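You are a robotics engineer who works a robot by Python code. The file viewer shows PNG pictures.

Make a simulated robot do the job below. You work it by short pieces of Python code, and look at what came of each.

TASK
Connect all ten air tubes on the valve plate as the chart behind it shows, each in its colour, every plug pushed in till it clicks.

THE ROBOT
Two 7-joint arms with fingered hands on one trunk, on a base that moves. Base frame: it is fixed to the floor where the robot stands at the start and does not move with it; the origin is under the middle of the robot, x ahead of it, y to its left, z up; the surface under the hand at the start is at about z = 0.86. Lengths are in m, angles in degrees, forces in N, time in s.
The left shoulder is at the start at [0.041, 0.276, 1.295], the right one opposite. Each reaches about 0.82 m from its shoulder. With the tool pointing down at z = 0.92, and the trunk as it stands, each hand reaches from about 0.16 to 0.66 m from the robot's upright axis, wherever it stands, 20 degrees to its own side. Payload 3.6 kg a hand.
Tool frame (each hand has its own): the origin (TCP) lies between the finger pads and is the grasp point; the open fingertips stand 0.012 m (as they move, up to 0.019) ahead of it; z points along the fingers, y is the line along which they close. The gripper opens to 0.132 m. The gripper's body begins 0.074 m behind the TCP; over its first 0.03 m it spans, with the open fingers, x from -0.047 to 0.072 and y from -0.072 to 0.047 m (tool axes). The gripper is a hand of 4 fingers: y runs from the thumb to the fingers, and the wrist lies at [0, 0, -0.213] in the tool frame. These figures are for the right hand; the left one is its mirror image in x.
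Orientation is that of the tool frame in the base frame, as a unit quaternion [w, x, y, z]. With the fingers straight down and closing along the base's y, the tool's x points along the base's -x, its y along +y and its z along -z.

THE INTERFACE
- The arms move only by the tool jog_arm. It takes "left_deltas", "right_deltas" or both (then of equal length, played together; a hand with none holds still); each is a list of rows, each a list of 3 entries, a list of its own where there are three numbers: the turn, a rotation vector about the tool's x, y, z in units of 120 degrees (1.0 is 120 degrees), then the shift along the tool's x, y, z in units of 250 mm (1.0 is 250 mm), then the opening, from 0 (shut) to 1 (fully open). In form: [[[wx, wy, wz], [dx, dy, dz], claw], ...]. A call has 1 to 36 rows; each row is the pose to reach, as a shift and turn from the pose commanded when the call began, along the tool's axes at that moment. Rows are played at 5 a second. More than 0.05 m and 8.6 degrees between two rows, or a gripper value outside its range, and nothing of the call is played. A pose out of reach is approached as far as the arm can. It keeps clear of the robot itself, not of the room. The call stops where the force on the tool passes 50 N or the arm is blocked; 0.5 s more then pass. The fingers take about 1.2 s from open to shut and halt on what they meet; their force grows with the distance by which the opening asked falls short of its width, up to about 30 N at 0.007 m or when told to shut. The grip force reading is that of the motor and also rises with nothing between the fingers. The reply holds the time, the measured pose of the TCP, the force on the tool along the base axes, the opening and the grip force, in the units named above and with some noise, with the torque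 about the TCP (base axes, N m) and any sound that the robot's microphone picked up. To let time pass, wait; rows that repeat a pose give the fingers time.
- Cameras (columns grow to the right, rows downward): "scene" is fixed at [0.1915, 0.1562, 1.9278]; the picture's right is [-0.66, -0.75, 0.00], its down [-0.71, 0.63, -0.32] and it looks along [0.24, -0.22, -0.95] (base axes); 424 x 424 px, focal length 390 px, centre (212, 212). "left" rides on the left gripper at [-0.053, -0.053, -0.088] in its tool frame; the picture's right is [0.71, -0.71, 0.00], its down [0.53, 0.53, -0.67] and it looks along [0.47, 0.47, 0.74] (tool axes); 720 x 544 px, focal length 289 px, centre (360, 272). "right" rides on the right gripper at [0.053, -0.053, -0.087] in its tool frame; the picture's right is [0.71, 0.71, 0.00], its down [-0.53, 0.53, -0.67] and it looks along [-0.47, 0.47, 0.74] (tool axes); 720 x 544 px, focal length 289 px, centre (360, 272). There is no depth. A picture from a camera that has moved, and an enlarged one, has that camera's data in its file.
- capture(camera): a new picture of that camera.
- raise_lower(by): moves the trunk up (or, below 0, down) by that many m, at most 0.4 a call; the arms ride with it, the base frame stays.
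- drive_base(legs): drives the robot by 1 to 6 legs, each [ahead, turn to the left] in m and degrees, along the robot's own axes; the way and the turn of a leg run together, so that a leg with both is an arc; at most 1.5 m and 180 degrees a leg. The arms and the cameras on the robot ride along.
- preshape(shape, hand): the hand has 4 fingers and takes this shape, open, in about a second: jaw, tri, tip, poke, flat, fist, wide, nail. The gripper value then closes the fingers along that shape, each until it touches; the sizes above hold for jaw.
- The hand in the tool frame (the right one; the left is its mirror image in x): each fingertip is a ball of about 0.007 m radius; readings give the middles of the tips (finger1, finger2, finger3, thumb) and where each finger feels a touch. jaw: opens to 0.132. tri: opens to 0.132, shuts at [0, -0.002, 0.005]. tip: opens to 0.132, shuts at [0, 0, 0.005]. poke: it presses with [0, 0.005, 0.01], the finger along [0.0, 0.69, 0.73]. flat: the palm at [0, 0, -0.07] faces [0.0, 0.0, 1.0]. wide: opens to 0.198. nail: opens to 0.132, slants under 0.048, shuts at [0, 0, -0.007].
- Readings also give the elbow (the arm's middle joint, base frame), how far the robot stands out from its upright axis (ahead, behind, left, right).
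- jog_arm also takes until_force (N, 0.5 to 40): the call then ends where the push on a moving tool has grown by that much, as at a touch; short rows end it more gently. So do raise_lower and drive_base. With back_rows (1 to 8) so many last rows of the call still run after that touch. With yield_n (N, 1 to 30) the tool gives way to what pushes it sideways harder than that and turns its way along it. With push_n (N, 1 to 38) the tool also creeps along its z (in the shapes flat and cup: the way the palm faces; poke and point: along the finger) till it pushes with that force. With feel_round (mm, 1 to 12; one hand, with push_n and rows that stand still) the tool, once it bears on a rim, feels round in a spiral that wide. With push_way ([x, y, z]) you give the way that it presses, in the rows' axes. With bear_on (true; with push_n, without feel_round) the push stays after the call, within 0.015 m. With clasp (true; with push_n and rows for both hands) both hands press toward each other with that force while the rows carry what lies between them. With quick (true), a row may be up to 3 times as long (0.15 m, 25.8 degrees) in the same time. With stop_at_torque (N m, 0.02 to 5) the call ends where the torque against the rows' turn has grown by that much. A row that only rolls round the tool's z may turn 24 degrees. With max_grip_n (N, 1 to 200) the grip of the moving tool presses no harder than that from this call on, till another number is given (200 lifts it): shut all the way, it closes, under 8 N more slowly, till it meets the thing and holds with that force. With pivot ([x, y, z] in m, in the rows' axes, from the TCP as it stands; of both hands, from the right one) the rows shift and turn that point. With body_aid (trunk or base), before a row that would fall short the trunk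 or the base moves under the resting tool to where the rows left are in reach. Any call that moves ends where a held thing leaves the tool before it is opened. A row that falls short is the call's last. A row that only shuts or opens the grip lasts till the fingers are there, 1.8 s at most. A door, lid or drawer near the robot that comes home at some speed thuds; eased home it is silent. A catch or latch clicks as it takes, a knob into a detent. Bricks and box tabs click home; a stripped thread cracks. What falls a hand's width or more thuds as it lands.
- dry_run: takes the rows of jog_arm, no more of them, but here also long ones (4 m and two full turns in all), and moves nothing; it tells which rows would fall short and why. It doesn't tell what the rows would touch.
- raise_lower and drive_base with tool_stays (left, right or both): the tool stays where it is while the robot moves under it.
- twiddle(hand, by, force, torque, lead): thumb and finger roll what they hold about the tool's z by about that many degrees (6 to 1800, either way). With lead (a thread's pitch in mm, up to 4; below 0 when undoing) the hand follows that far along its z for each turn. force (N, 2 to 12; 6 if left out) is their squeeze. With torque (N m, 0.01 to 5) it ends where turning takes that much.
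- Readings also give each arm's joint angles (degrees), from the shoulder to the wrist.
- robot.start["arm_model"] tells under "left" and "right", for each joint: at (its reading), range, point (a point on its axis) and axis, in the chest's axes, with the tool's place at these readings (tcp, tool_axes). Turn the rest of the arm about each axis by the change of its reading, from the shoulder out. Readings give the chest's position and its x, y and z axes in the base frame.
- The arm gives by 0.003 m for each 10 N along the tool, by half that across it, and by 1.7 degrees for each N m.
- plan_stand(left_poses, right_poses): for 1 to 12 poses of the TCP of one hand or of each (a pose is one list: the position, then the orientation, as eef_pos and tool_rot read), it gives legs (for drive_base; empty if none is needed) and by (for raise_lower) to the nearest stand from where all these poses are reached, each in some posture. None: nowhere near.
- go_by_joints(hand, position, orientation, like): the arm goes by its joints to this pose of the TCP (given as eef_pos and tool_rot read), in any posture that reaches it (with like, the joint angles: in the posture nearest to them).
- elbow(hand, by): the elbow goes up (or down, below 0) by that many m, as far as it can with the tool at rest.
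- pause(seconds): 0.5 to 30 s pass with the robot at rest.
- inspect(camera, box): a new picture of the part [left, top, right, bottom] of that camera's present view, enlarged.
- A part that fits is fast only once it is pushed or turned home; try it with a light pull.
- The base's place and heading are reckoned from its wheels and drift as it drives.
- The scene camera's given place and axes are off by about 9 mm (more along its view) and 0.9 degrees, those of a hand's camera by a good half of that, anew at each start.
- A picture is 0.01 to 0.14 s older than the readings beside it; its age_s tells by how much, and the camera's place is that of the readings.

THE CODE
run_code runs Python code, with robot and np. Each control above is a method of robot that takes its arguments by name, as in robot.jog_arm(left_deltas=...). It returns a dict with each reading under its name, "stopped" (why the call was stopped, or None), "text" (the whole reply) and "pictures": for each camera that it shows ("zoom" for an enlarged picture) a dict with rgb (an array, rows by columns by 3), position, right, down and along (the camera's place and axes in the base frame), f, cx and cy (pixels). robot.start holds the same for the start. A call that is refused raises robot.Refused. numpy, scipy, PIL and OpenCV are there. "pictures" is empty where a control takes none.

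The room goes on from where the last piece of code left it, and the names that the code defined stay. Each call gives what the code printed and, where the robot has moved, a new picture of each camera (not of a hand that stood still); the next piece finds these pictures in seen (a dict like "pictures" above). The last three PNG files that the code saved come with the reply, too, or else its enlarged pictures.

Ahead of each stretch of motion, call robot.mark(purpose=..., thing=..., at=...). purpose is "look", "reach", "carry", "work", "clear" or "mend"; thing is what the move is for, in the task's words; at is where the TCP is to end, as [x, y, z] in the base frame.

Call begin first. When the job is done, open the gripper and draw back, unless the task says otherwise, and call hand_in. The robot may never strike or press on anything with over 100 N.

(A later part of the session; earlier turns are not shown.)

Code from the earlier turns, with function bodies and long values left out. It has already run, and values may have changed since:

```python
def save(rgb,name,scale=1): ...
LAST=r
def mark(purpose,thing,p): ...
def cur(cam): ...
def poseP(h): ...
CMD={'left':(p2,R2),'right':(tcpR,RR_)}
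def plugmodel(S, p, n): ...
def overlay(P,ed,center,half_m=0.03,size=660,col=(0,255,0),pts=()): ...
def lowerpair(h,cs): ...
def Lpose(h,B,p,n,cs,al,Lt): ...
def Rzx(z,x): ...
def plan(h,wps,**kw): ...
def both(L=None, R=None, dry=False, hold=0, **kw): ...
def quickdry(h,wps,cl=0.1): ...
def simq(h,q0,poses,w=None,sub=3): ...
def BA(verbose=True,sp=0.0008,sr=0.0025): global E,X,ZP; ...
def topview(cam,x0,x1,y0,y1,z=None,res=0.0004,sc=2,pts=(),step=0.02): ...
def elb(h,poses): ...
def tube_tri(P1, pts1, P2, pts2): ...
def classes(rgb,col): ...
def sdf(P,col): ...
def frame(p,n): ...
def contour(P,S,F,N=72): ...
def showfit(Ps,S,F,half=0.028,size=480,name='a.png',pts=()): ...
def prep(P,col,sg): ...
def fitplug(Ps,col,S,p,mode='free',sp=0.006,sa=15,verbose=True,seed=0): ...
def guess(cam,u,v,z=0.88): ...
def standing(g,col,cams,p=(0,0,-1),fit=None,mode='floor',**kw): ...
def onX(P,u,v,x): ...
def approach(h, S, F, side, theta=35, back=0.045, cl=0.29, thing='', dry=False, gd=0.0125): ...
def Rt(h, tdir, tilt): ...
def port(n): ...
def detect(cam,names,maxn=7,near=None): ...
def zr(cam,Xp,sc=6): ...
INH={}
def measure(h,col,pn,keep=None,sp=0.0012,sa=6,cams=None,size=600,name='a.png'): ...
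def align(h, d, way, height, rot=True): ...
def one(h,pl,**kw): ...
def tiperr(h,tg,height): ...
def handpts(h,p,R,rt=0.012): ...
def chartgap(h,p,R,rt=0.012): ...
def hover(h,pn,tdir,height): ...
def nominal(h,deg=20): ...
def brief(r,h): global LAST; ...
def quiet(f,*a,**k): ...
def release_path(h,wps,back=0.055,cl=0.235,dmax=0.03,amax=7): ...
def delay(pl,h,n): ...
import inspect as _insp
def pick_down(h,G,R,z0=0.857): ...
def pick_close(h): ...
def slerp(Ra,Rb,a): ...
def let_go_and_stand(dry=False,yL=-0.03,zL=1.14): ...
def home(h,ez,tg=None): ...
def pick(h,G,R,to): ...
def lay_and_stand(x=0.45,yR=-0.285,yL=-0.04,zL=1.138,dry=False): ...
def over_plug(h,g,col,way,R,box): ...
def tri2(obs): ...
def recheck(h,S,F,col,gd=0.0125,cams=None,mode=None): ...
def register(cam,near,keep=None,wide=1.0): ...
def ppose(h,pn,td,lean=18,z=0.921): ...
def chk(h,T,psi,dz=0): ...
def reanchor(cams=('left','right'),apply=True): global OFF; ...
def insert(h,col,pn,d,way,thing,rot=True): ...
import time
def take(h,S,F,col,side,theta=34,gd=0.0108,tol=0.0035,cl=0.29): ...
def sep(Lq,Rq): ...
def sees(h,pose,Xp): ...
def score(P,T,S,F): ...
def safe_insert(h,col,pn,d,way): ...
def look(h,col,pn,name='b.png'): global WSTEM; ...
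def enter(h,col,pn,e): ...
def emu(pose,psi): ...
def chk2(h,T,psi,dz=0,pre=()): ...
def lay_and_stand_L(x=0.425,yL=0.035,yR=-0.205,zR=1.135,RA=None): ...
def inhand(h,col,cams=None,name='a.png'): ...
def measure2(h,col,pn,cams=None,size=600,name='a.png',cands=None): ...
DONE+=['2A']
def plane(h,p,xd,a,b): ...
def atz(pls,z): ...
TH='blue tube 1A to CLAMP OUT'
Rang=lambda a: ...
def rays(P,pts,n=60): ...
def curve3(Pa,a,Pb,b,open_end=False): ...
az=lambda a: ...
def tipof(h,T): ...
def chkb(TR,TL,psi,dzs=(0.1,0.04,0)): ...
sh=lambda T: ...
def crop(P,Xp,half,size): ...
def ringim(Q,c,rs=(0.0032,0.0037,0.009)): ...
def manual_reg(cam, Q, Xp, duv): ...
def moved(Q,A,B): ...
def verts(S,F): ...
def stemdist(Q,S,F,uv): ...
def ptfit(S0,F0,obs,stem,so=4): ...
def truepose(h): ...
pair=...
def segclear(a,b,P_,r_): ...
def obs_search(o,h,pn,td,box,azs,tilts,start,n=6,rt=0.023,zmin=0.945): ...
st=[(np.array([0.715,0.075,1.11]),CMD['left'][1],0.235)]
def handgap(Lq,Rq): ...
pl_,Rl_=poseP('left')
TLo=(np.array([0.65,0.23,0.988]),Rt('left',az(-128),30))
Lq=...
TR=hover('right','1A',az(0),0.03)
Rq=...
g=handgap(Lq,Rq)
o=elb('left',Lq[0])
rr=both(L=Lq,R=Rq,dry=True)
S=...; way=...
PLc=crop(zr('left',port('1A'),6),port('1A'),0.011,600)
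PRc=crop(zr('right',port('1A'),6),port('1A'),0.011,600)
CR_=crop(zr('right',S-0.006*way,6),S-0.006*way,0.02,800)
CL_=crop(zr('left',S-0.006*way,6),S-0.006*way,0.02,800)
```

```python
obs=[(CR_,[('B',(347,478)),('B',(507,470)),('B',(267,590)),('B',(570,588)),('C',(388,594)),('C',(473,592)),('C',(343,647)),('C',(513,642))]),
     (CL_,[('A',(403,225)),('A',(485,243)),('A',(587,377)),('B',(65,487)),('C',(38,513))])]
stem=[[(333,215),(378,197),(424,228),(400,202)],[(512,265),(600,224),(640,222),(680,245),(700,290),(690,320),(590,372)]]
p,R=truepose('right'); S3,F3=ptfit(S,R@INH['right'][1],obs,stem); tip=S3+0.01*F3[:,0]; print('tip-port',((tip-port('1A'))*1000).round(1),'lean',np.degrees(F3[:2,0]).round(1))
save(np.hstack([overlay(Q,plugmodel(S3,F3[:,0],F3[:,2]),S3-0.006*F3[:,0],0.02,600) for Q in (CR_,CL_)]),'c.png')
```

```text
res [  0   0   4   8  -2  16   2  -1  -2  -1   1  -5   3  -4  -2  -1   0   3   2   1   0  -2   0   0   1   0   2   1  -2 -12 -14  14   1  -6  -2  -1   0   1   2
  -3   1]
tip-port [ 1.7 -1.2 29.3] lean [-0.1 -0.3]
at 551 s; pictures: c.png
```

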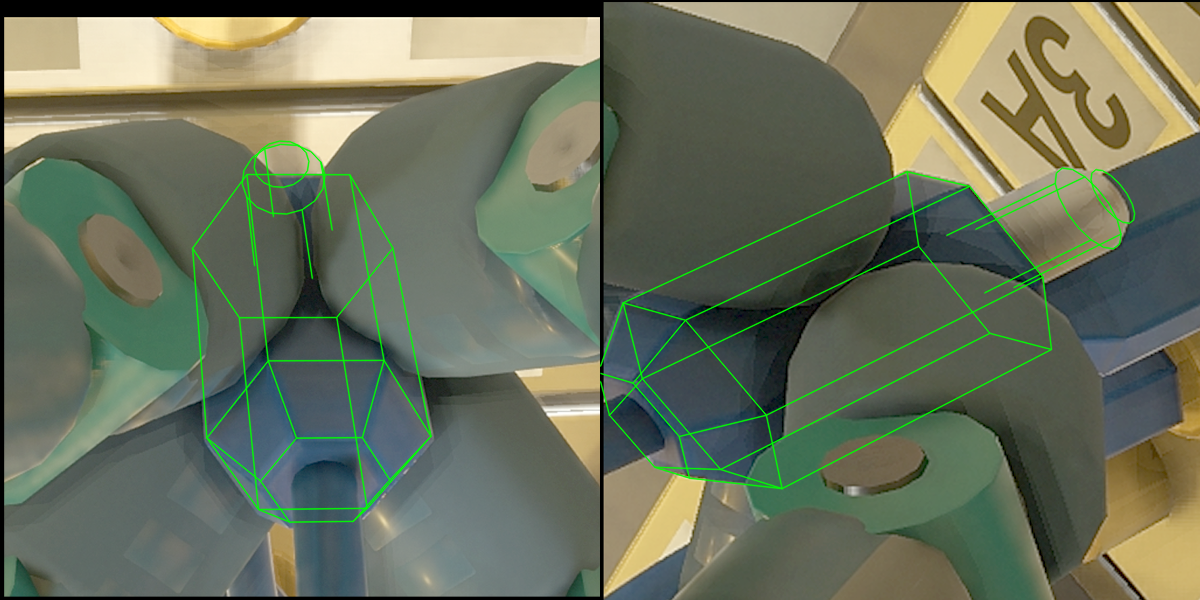

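```python
p,R=truepose('right'); INH['right']=((S3-p)@R,R.T@F3)
ok=safe_insert('right','blue','1A',tip-port('1A'),F3[:,0]); print(ok)
```

```text
every row is in reach 0.164 0.162
t 552.6 
  right [0.562 0.064 0.938] F [-0.4  0.8  0.4] w 0.0166 grip 13.4 q [88, 0, -78, 60, 82, -82, 125] elb [ 0.47 -0.22  1.19]
  right err mm [ 0.1 -1.5 -0.8] deg [-0.39  0.12 -0.01]
right ports ['P'] dv [-1.3  0.5  0.3] [-0.05 -0.07 -0.03] re | left ports ['P', 'REG'] dv [ 0.1 -0.3 -0.4] [ 0.03 -0.04  0.
tip-port mm [ 0.3 -0.2  1.7] lean deg [ 1.  -0.7] in tool [-0.   0.7 17.4] [-0.044 -0.012  0.999]
t 553.9 
  right [0.563 0.063 0.934] F [0.2 0.3 3.1] w 0.0166 grip 12.3 q [87, 0, -78, 59, 82, -81, 125] elb [ 0.47 -0.21  1.19]
  right err mm [-0.7  0.2  1.7] deg [-0.13  0.11  0.09]
right ports ['P'] dv [-0.5  1.4  0.4] [-0.09 -0.04 -0.02] re | left ports ['P', 'REG'] dv [ 0.2 -0.3 -0.6] [ 0.03 -0.02 -0.
tip-port mm [ 0.2  0.7 -1.6] lean deg [ 1.3 -0.6] in tool [-0.1  0.8 16.6] [-0.042 -0.008  0.999]
t 555.8 STOP: stopped in row 7 (right hand): the force on the tool changed by as much as was asked; the commanded pose now l
  right [0.563 0.064 0.932] F [ 0.6 -0.7  5.1] w 0.0179 grip 12.4 q [87, 0, -78, 60, 81, -81, 125] elb [ 0.47 -0.21  1.19]
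  right err mm [-0.4  0.6 17.9] deg [ 0.07 -0.54 -0.05]
no snap
False
at 556 s; pictures: scene, right, b.png
```

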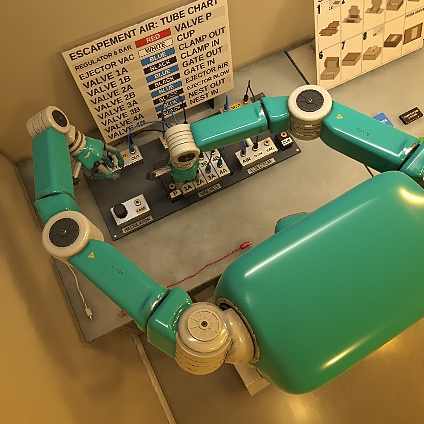

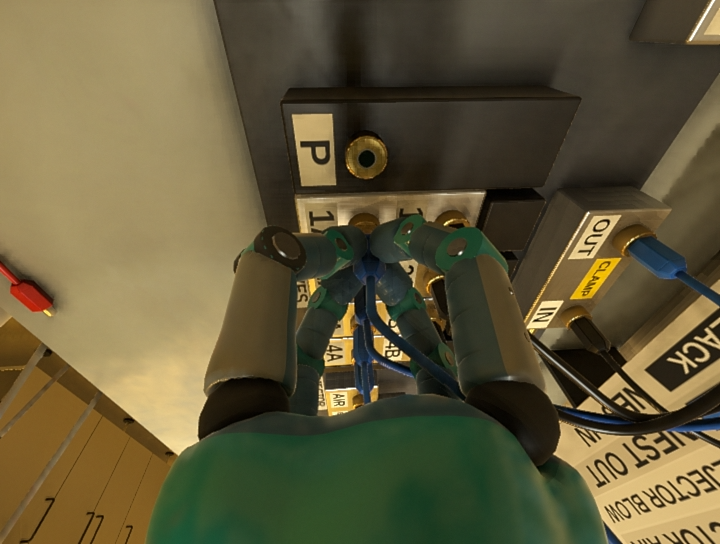

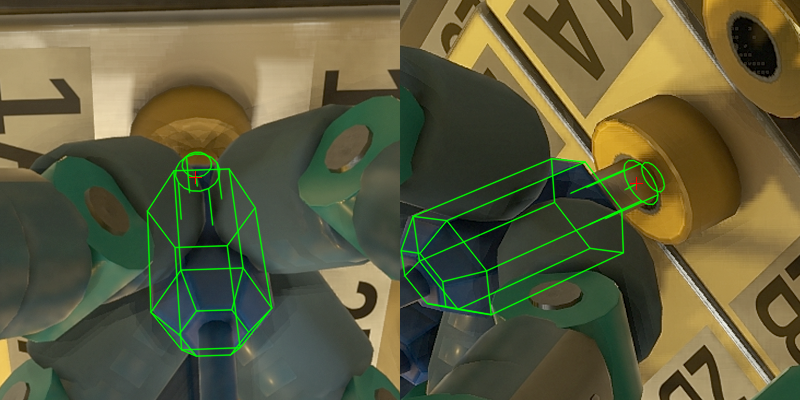

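```python
print(LAST['text'][:1500])
Qs=pair('right','1A',half=0.02,size=750)
Qs2=pair('right','1A',half=0.06,size=750,name='b.png',dz=0.02)
```

```text
time_s: 555.8
left_eef_pos: [0.6876, 0.047, 0.979]
left_tool_rot: [0.165, 0.964, -0.074, -0.195]
left_wrist_force: [-0.1, -0.1, -0.1]
left_torque: [-0.02, -0.01, 0.03]
left_width: 0.0309
left_gripper_force: 0.1
left_shape: jaw
left_fingertips: [[-0.0221, 0.0, 0.0052], [-0.0001, 0.0223, 0.0053], [0.0229, 0.0003, 0.0051], [-0.0001, -0.0227, 0.005]]
left_joint angles: [74.3, 41.8, -67.2, 44.9, 111.6, -98.0, -69.2]
left_elbow: [0.5069, 0.221, 1.1936]
right_eef_pos: [0.5597, -0.0894, 0.9324]
right_tool_rot: [0.01, 0.967, 0.252, 0.035]
right_wrist_force: [0.4, -0.8, 5.1]
right_torque: [0.0, 0.0, 0.0]
right_width: 0.0179
right_gripper_force: 12.4
right_shape: jaw
right_fingertips: [[0.0107, -0.0001, 0.0026], [0.0006, 0.0101, 0.0005], [-0.0092, 0.0, 0.0021], [0.0008, -0.0104, 0.0026]]
right_touch: [[0.0083, -0.0007, 0.0027], [-0.0012, 0.0073, 0.0019], [-0.0051, 0.0008, 0.0019], [0.0011, -0.0069, 0.0017]]
right_joint angles: [86.9, 0.1, -78.2, 59.9, 80.8, -80.9, 125.4]
right_elbow: [0.3948, -0.3329, 1.1863]
right joints allow a turn about the tool's z of: [50.0, -290.0]
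trunk travel left (down, up): [-0.493, 0.183]
robot x, y, heading: [0.1007, -0.1043, -11.9]
stands out: [0.665, 0.258, 0.46, 0.356]
chest position: [0.1064, -0.1022, 1.2144]
chest axes: [[0.9784, -0.2065, -0.0118], [0.2065, 0.9784, 0.0001], [0.0115, -0.0025, 0.9999]]
stopped in row 7 (right hand): the force on the tool changed by as much as was asked; the commanded pose now lies on the row's line, as far along as the t
at 556 s; pictures: a.png, b.png
```

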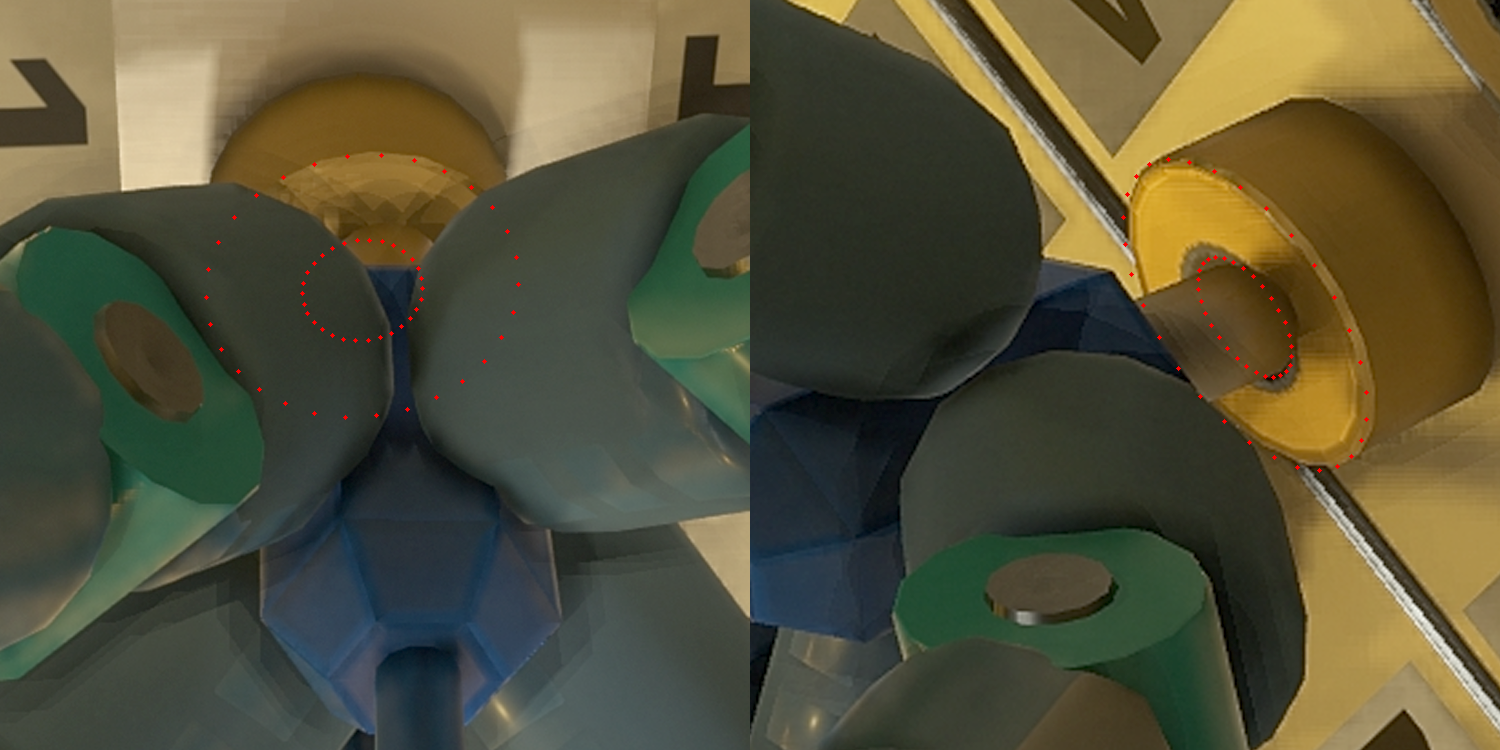

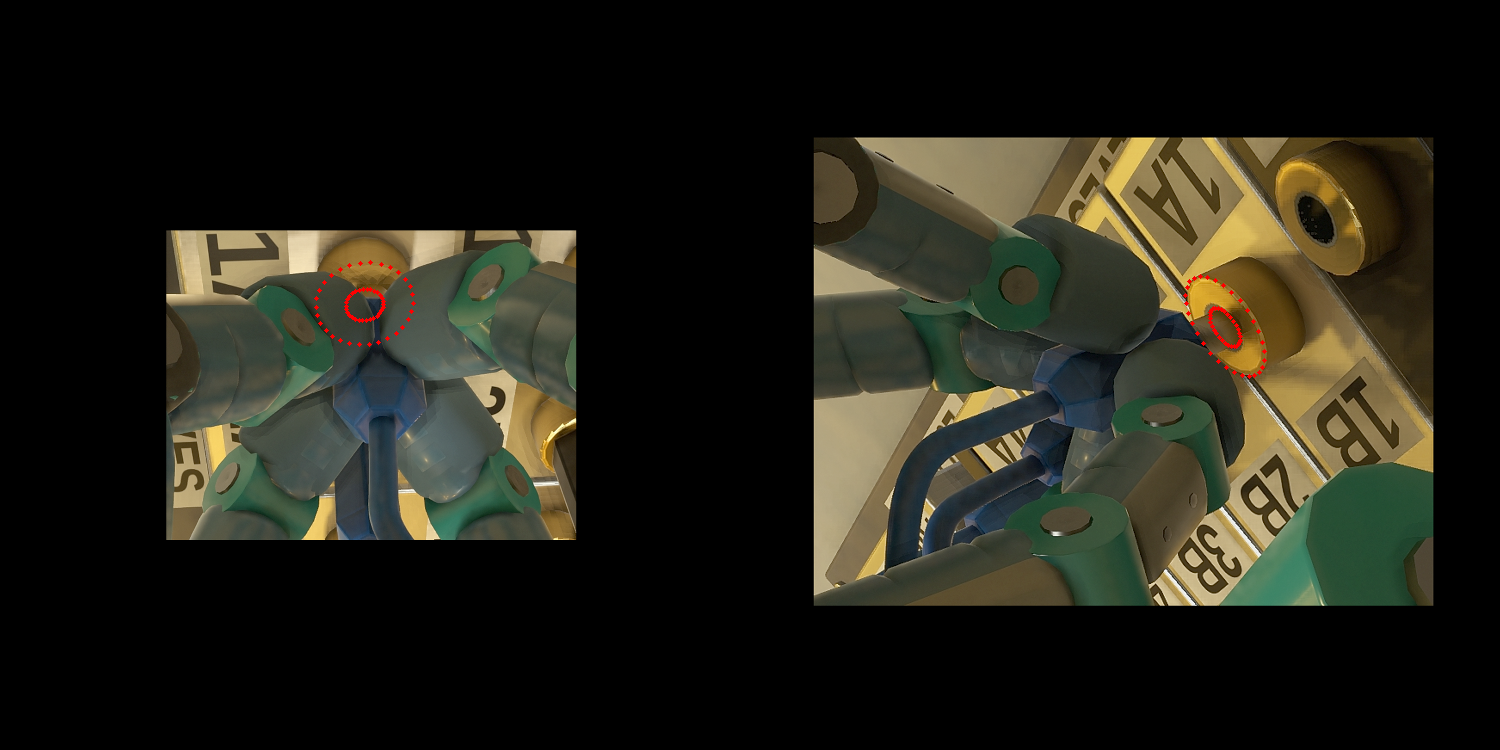

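```python
obs=[(Qs[0],[('B',(345,520)),('B',(503,520)),('B',(263,623)),('B',(560,622)),('C',(385,622)),('C',(465,622)),('C',(340,675)),('C',(507,675))]),
     (Qs[1],[('A',(292,258)),('A',(362,270))])]
stem=[[(343,243),(387,224),(433,243)],[(395,295),(462,266),(500,272),(535,305),(548,340),(525,372),(470,398)]]
p,R=truepose('right'); S3,F3=ptfit(p+R@INH['right'][0],R@INH['right'][1],obs,stem); tip=S3+0.01*F3[:,0]; print('tip-port',((tip-port('1A'))*1000).round(1),'lean',np.degrees(F3[:2,0]).round(1),((S3-p)@R*1000).round(1))
save(np.hstack([overlay(Q,plugmodel(S3,F3[:,0],F3[:,2]),S3-0.003*F3[:,0],0.018,600,pts=[port('1A')]) for Q in Qs]),'c.png')
```

```text
res [  4   1   2  -1  -3   0   3  -5   3  -2  -3   0   4   0  -5   2  -1   3   0   1  -5  -1  -4 -14   0  -2   4  -1  -2   3   6  -1   2   0]
tip-port [0.9 2.3 0.1] lean [2.2 0.6] [ 0.6  0.2 15.5]
at 556 s; pictures: c.png
```

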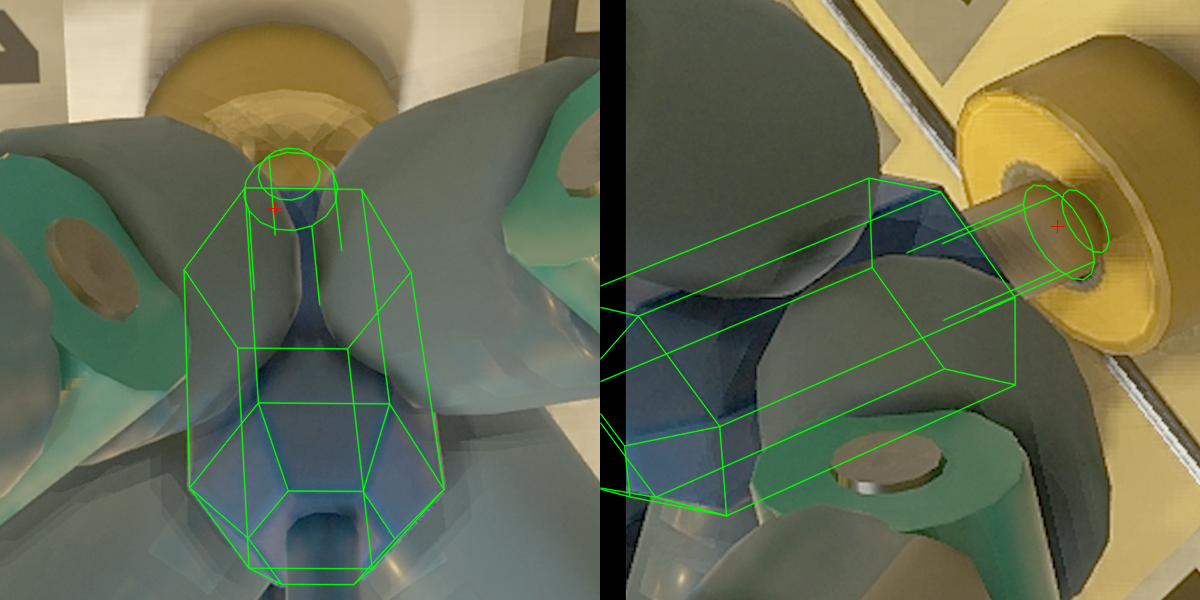

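```python
h='right'; CMD[h]=poseP(h); p,R=CMD[h]; mark('mend',TH,p+[-0.001,-0.002,-0.01])
s=np.array([-0.0009,-0.0022,0])
r=one(h,([(p+[0,0,0.0022],R),(p+0.6*s+[0,0,0.003],R),(p+s+[0,0,0.003],R),(p+s+[0,0,0.0015],R),(p+s+[0,0,-0.0005],R),(p+s+[0,0,-0.0025],R),(p+s+[0,0,-0.004],R)],[0]*7),until_force=7); time.sleep(0.3)
Qs=pair('right','1A',half=0.02,size=750)
```

```text
t 557.6 
  right [0.561 0.063 0.929] F [ 0.3 -1.5  4.7] w 0.0172 grip 13.0 q [86, 0, -78, 60, 80, -81, 126] elb [ 0.47 -0.22  1.18]
  right err mm [ 0.4  0.7 -0. ] deg [-0.45  0.21  0.1 ]
at 558 s; pictures: scene, right, a.png
```

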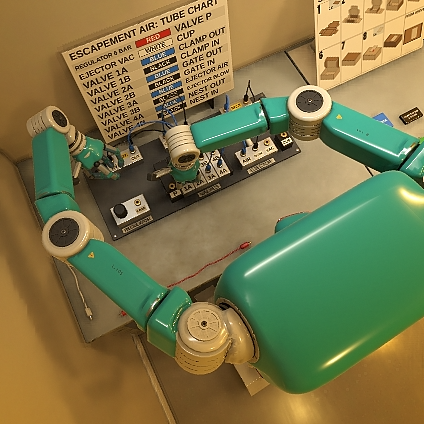

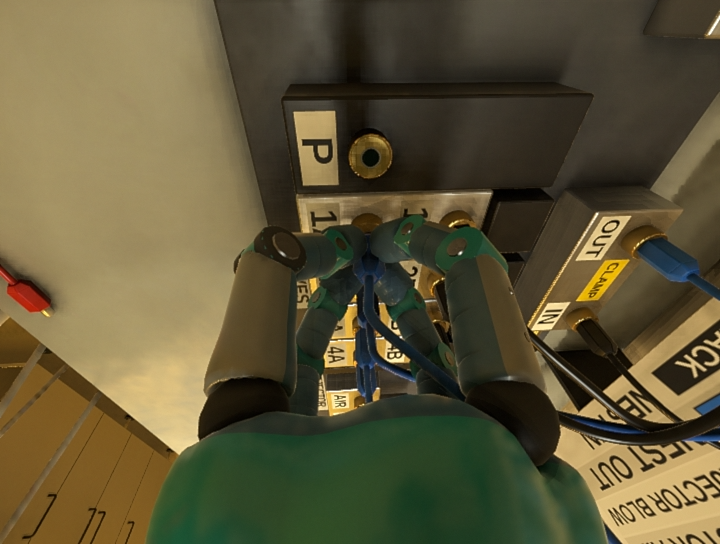

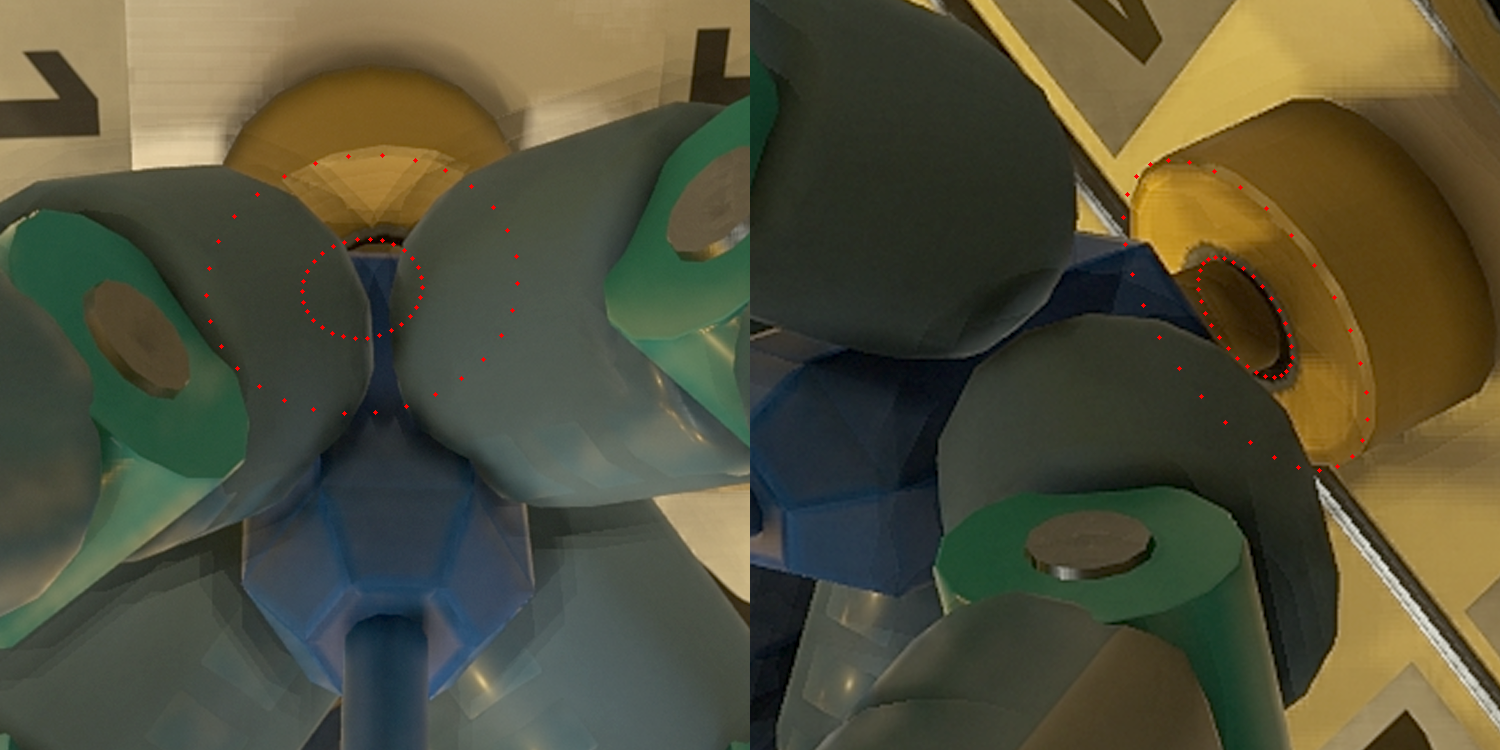

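```python
h='right'; p,R=CMD[h]; dz=0.0135; n=6; mark('work',TH,p-[0,0,0.007])
r=one(h,([(p+[0.0001,-0.0003,-dz*i/n],R) for i in range(1,n+1)],[0]*n),until_force=18); print('snap' in r['text'])
Qs=pair('right','1A',half=0.02,size=600)
```

```text
t 559.1  heard: snap
  right [0.563 0.061 0.923] F [ 2.1  0.7 20.5] w 0.0183 grip 12.6 q [86, 0, -79, 60, 80, -80, 125] elb [ 0.47 -0.21  1.18]
  right err mm [1.4 0.9 5.9] deg [-0.16  0.01  0.1 ]
True
at 559 s; pictures: scene, right, a.png
```

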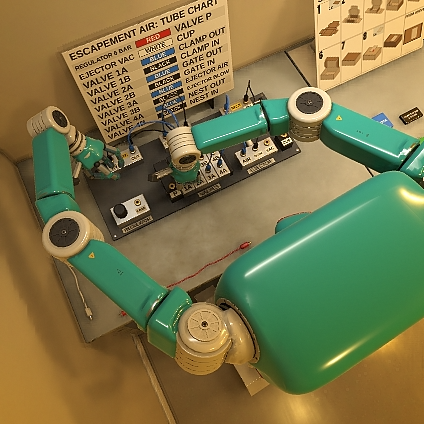

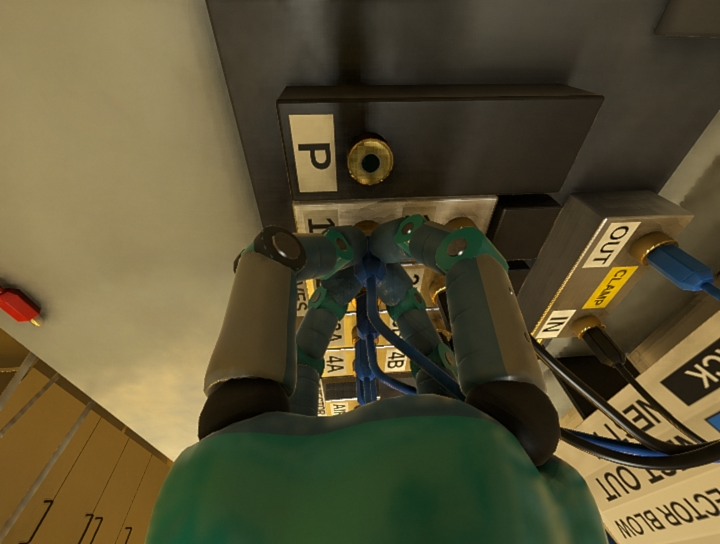

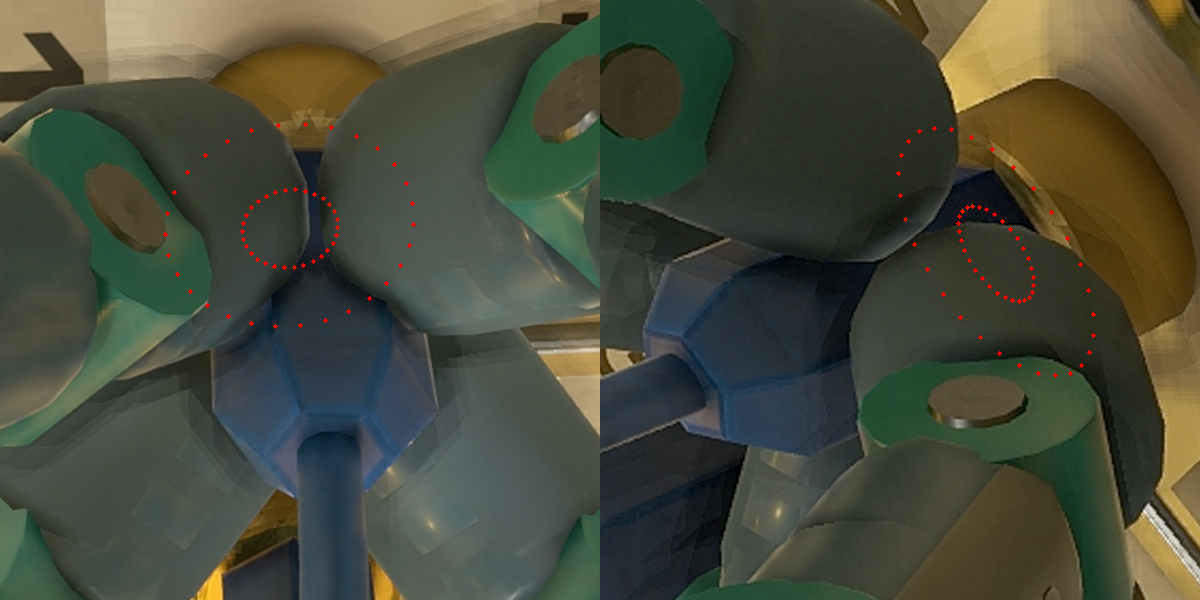

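```python
DONE.append('1A'); print(DONE)
for k,v in list(globals().items()):
    if isinstance(v,np.ndarray) and v.shape==(3,3) and abs(v[2,2]+1)<0.01: print(k,np.degrees(np.arctan2(v[1,0],v[0,0])).round(),end='; ')
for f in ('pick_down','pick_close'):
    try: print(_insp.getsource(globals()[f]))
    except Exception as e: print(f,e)
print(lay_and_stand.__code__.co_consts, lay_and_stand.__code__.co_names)
im=topview('scene',0.26,0.80,-0.12,0.50,res=0.0006,sc=4,step=0.04); save(im,'a.png')
for a in (82,98,262,278):
    T=(np.array([0.326,-0.008,0.862]),Rang(a)); print(a,quickdry('right',[(np.array([0.5,0.03,1.05]),CMD['right'][1]),(np.array([0.4,0.0,1.0]),slerp(CMD['right'][1],T[1],0.5)),(T[0]+[0,0,0.07],T[1]),T],1))
print(np.degrees(np.arctan2(CMD['right'][1][1,0],CMD['right'][1][0,0])))
```

```text
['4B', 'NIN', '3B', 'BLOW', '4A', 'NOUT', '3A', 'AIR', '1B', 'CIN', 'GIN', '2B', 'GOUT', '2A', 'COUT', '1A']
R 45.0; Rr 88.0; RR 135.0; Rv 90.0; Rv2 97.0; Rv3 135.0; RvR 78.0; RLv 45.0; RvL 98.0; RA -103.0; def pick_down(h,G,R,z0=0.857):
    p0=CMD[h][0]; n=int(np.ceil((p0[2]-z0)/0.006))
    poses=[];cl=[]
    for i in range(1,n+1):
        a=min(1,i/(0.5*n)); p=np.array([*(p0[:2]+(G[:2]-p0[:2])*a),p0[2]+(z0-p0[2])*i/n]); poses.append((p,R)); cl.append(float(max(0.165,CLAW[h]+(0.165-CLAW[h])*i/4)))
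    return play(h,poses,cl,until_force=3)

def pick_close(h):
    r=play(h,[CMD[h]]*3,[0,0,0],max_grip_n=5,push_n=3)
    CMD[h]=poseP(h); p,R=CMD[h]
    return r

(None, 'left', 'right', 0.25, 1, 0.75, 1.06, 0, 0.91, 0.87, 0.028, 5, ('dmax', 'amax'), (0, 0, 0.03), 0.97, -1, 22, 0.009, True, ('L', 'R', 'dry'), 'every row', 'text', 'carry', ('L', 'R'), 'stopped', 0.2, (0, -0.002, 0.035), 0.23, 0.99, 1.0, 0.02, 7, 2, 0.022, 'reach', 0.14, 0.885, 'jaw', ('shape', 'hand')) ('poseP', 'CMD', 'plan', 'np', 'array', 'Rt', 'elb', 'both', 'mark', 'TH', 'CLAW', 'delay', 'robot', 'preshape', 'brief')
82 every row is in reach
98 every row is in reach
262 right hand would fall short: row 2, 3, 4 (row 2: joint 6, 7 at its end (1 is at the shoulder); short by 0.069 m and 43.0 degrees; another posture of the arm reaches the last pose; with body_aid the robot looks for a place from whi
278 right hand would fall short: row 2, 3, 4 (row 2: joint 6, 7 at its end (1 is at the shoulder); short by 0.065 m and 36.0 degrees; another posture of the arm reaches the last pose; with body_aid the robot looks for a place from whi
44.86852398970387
at 559 s; pictures: scene, a.png
```

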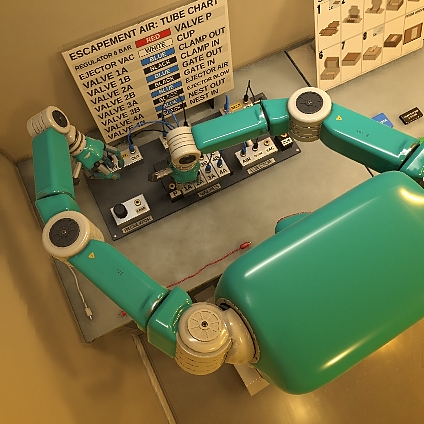

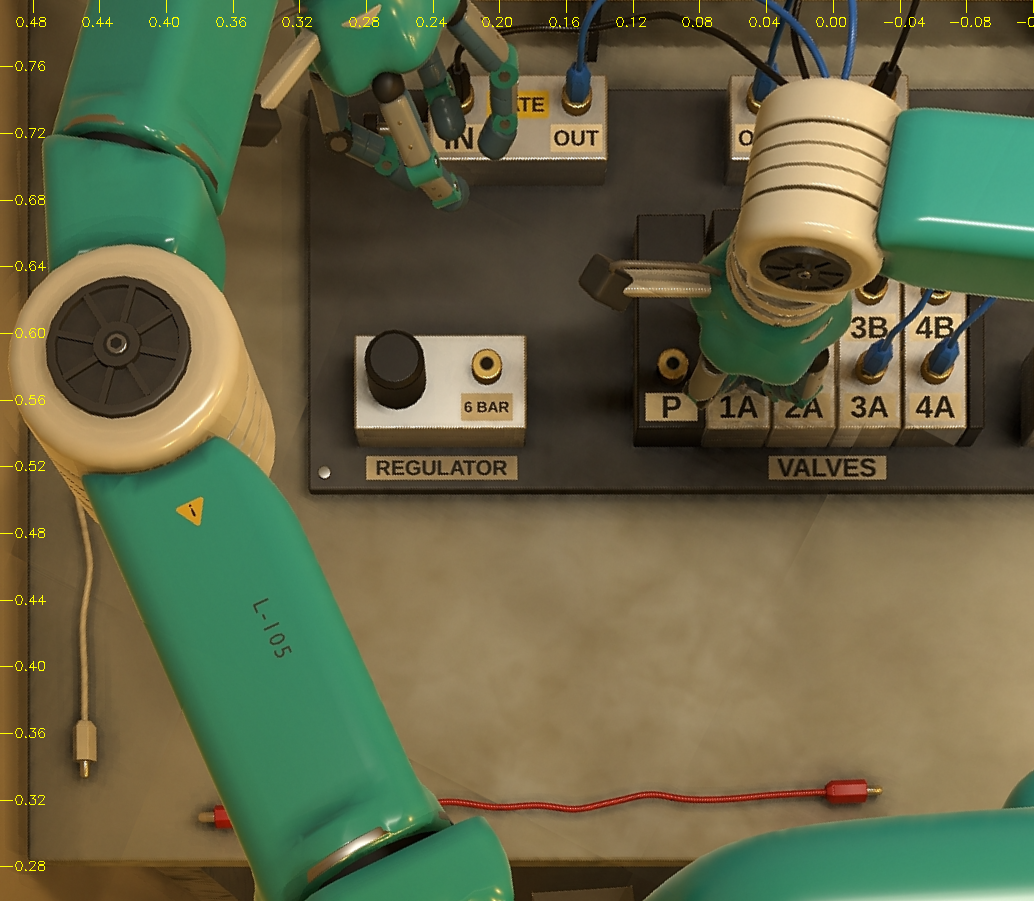

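```python
TH='red tube REGULATOR to P'; Rv=Rang(81); pr_,Rr_=poseP('right')
Rq=release_path('right',[(np.array([0.545,0.062,1.02]),Rr_,0.235),(np.array([0.44,0.03,1.02]),slerp(Rr_,Rv,0.6),0.45),(np.array([0.35,0.0,0.975]),Rv,0.9),(np.array([0.326,-0.008,0.935]),Rv,1.0)],dmax=0.028,amax=6)
elb('right',Rq[0]); rr=both(R=Rq,dry=True)
if 'every row' in rr['text']:
    mark('reach',TH,[0.326,-0.008,0.935]); r=both(R=Rq)
    if not r['stopped']:
        WSTEM=0; G=over_plug('right',(0.326,-0.008),'red',(0.03,-1,0),Rv,(0.26,0.42,-0.14,0.14))
```

```text
right elbow min [ 0.467 -0.259  1.175] max [ 0.488 -0.214  1.231] q end [ 84.   7. -83. 115.  77. -86. 137.] q6 range -91.0 -81.0 q2min -0.0
18 rows; every row is in reach
right fingertips at the last pose, as now bent (base frame): [[0.315, -0.086, 0.931], [0.32, -0.1, 0.931], [0.307, -0.104, 0.932], [0.303, -0.092, 0.932]]
t 563.5 
  right [ 0.326 -0.008  0.932] F [ 0.1 -0.5 -0.3] w 0.131 grip 0.1 q [84, 7, -83, 115, 78, -86, 137] elb [ 0.48 -0.25  1.18]
  right err mm [-0.  -0.  -1.2] deg [-0.39  0.76 -0.13]
t 564.4 
  right [ 0.326 -0.008  0.932] F [ 0.2 -0.1  0. ] w 0.1315 grip 0.0 q [84, 7, -83, 115, 78, -86, 137] elb [ 0.48 -0.25  1.18]
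score 108 shoulder [ 0.3259 -0.0157  0.866 ] way [ 0.043  -0.9991  0.    ] tip [ 0.3263 -0.0257  0.866 ]
[ 0.3254 -0.0042  0.866 ]
at 564 s; pictures: scene, right, a.png, b.png
```

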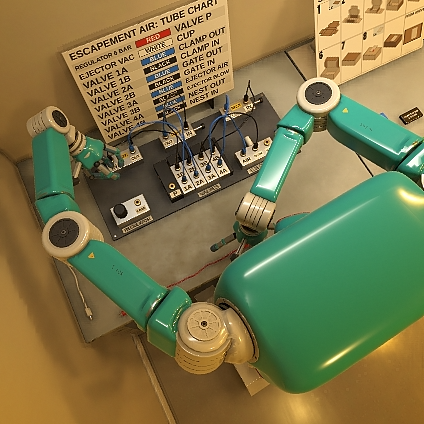

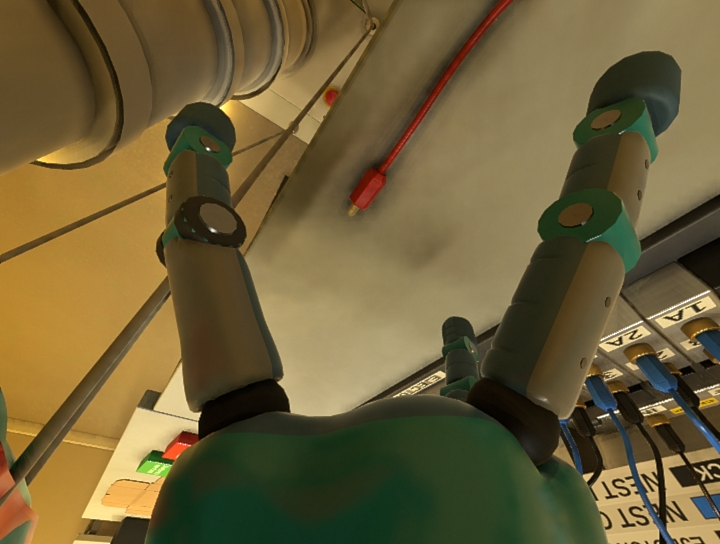

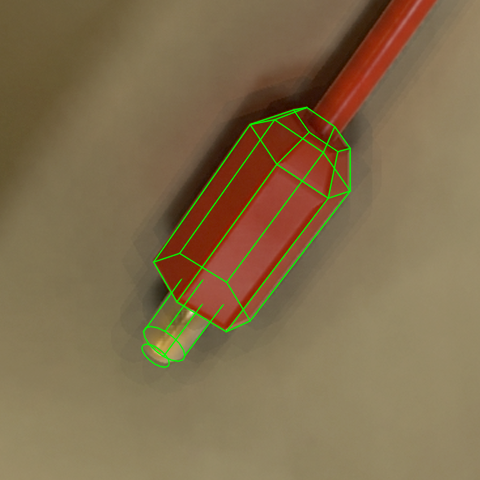

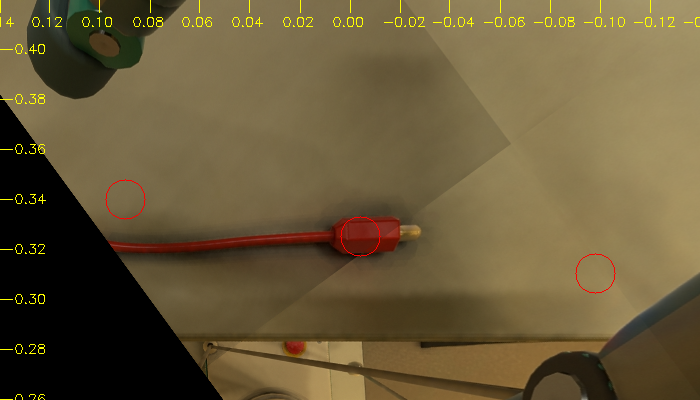

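```python
mark('reach',TH,G); ok=pick('right',G,Rang(84),[0.447,-0.165,1.19]); print(ok)
```

```text
t 568.3 STOP: stopped in row 13 (right hand): the force on the tool changed by as much as was asked; the commanded pose now 
  right [ 0.325 -0.004  0.859] F [-0.2 -0.7  1.4] w 0.0221 grip 0.1 q [78, 4, -92, 109, 69, -80, 133] elb [ 0.47 -0.25  1.13]
  err mm [-0.2  0.8  1.5] deg [ 0.15  0.   -0.14]
[[ 0.3364  0.0929  0.8692]
 [ 0.3426 -0.0057  0.8658]
 [ 0.3148 -0.0984  0.867 ]
 [ 0.3084 -0.0012  0.8652]]
t 569.4 
  right [ 0.325 -0.005  0.859] F [0.3 0.2 2.3] w 0.0126 grip 5.1 q [78, 4, -92, 109, 69, -80, 133] elb [ 0.47 -0.25  1.13]
  err mm [ 0.1 -1.8  0.5] deg [-0.05 -0.12 -0.02]
t 570.7 
  right [ 0.325 -0.004  0.89 ] F [-0.4  0.3 -0.3] w 0.0126 grip 5.5 q [80, 4, -88, 111, 72, -83, 134] elb [ 0.47 -0.25  1.15]
  err mm [-0.8 -0.8 -0.5] deg [-0.13  0.13  0.07]
True
at 571 s; pictures: scene, right
```

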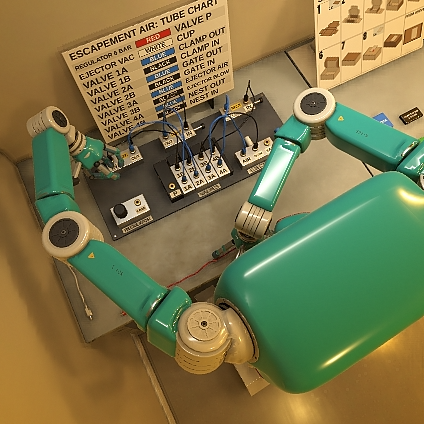

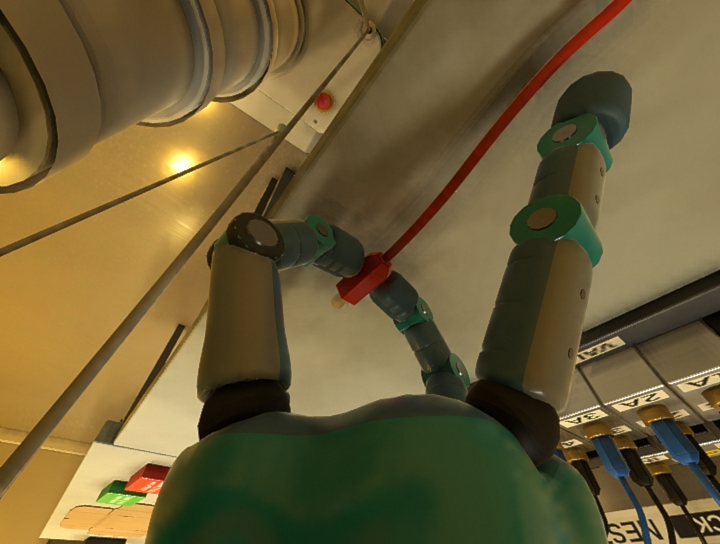

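```python
CMD['left']=poseP('left'); pR,RR=CMD['right']
Rq=plan('right',[(np.array([0.37,-0.04,0.96]),Rang(86),0),(np.array([0.42,-0.12,1.09]),Rang(90),0),(np.array([0.44,-0.165,1.19]),Rang(90),0)],dmax=0.02,amax=5)
Lq=delay(plan('left',[(np.array([0.585,0.18,1.03]),Rt('left',az(-105),8),0.26),(np.array([0.50,0.09,1.02]),Rt('left',az(-92),8),0.29),(np.array([0.45,0.02,0.99]),Rt('left',[0,-1],22),0.29)],dmax=0.024,amax=5),'left',7)
o=elb('left',Lq[0]); elb('right',Rq[0]); g=handgap(Lq,Rq); print([round(a[1][1],2) for a in o]); rr=both(L=Lq,R=Rq,dry=True)
```

```text
left elbow min [0.388 0.349 1.19 ] max [0.429 0.414 1.247] q end [ 73.  50. -72. 127.  84. -66.  42.] q6 range -98.0 -66.0 q2min 42.0
right elbow min [ 0.469 -0.443  1.155] max [ 0.5   -0.255  1.328] q end [  98.   48.  -54.  120.  116. -103.  101.] q6 range -103.0 -83.0 q2min 6.0
hand gap 0.153 at row 23 of 24
[np.float64(0.35), np.float64(0.35), np.float64(0.35), np.float64(0.35), np.float64(0.35), np.float64(0.35), np.float64(0.35), np.float64(0.36), np.float64(0.38), np.float64(0.39), np.float64(0.4), np.float64(0.41), np.float64(0.41), np.float64(0.41), np.float64(0.41), np.float64(0.41), np.float64(0.41), np.float64(0.4), np.float64(0.39), np.float64(0.39), np.float64(0.39), np.float64(0.39), np.float64(0.39), np.float64(0.39)]
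24 rows; every row is in reach
left fingertips at the last pose, as now bent (base frame): [[0.421, -0.112, 0.99], [0.451, -0.121, 0.99], [0.459, -0.093, 0.978], [0.429, -0.085, 0.979]]
right fingertips at the last pose, as now bent (base frame): [[0.402, -0.192, 1.192], [0.391, -0.279, 1.199], [0.358, -0.353, 1.189], [0.368, -0.273, 1.199]]
at 571 s; pictures: scene
```

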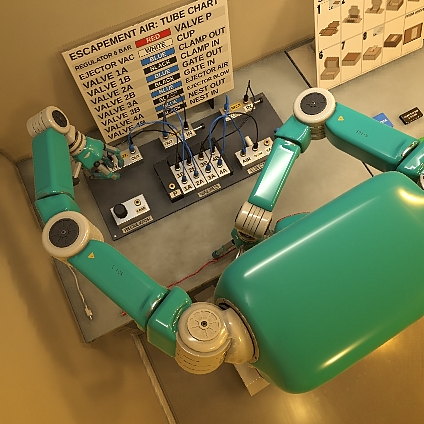

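```python
mark('reach',TH,[0.45,0.02,0.99])
r=robot.elbow(hand='left',by=0.045); brief(r,'left'); CMD['left']=poseP('left')
Lq=delay(plan('left',[(np.array([0.585,0.18,1.03]),Rt('left',az(-105),8),0.26),(np.array([0.495,0.09,1.02]),Rt('left',az(-92),8),0.29),(np.array([0.45,0.02,0.99]),Rt('left',[0,-1],22),0.29)],dmax=0.024,amax=5),'left',7)
o=elb('left',Lq[0]); g=handgap(Lq,Rq); rr=both(L=Lq,R=Rq,dry=True)
if 'every row' in rr['text'] and max(a[1][1] for a in o)<0.41:
    mark('carry',TH,[0.44,-0.165,1.19]); r=both(L=Lq,R=Rq); time.sleep(3)
    save(cur('left')['rgb'],'c.png',1.3)
```

```text
t 572.1 
  left [0.648 0.23  0.978] F [ 0.2  0.5 -0.4] w 0.0309 grip 0.0 q [85, 44, -96, 46, 136, -89, -75] elb [0.44 0.34 1.23]
left elbow min [0.384 0.332 1.231] max [0.435 0.389 1.376] q end [ 109.   48. -112.  127.   97.  -32.   42.] q6 range -89.0 -32.0 q2min 43.0
hand gap 0.153 at row 23 of 24
24 rows; every row is in reach
left fingertips at the last pose, as now bent (base frame): [[0.421, -0.113, 0.99], [0.451, -0.121, 0.99], [0.459, -0.093, 0.978], [0.429, -0.085, 0.978]]
right fingertips at the last pose, as now bent (base frame): [[0.402, -0.192, 1.192], [0.391, -0.279, 1.199], [0.358, -0.352, 1.189], [0.368, -0.273, 1.199]]
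t 577.2 
  left [0.451 0.021 0.988] F [ 0.2 -0.6  0.1] w 0.0378 grip 0.1 q [110, 48, -112, 127, 97, -32, 42] elb [0.41 0.33 1.36]
  right [ 0.44  -0.165  1.189] F [-0.6  0.3 -0.8] w 0.0126 grip 5.0 q [101, 50, -57, 120, 117, -100, 100] elb [ 0.46 -0.44  1.34]
  left err mm [-0.1 -0.7 -1.7] deg [ 0.24  0.26 -0.  ]
  right err mm [-0.2  0.8 -0.9] deg [-0.12 -0.13  0.36]
at 578 s; pictures: scene, right, left, c.png
```

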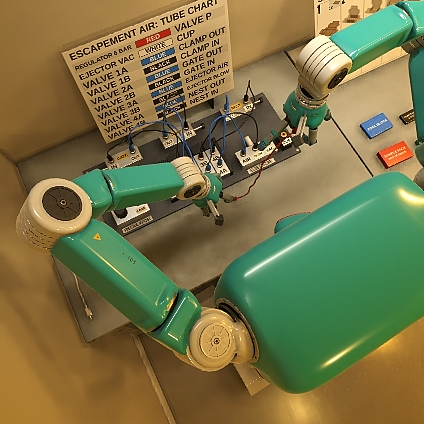

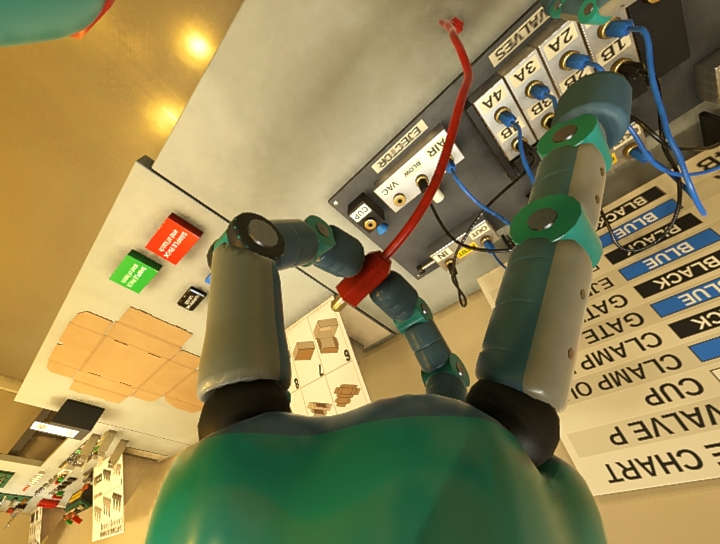

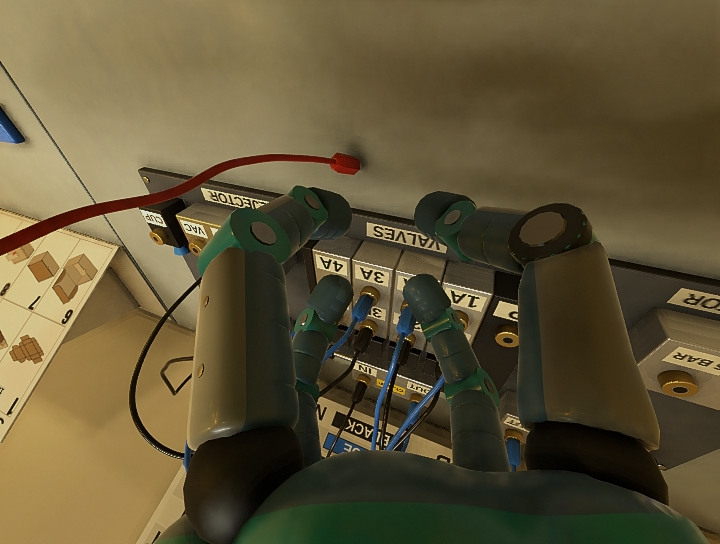

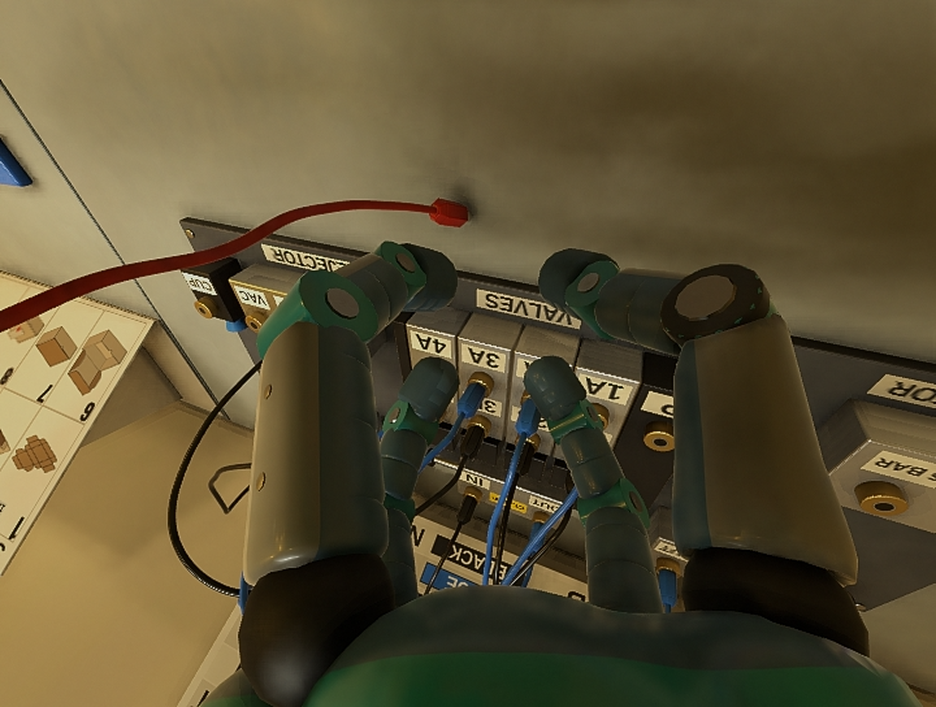

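```python
g=tri2([('left',346,163),('right',452,24),('scene',228,198)]); print(g)
S,F=standing(g,'red',('left','right','scene'),p=(0.2,0.5,-1),mode='floor')
approach('left',S,F,[0,-1,0],theta=34,gd=0.011,cl=0.28,dry=True)
```

```text
[ 0.4615 -0.0399  0.8751]
score 171 shoulder [ 0.4622 -0.0415  0.8699] way [ 0.3856  0.2322 -0.893 ] tip [ 0.4661 -0.0392  0.861 ]
left elbow min [0.416 0.256 1.231] max [0.461 0.322 1.359] q end [  91.   27. -111.  125.   31.  -54.   89.] q6 range -57.0 -30.0 q2min 27.0
tool z [ 0.3712 -0.3514 -0.8595]
11 rows; every row is in reach
left fingertips at the last pose, as now bent (base frame): [[0.408, -0.177, 0.879], [0.44, -0.186, 0.893], [0.455, -0.154, 0.881], [0.422, -0.145, 0.867]]
at 578 s; pictures: scene, a.png
```

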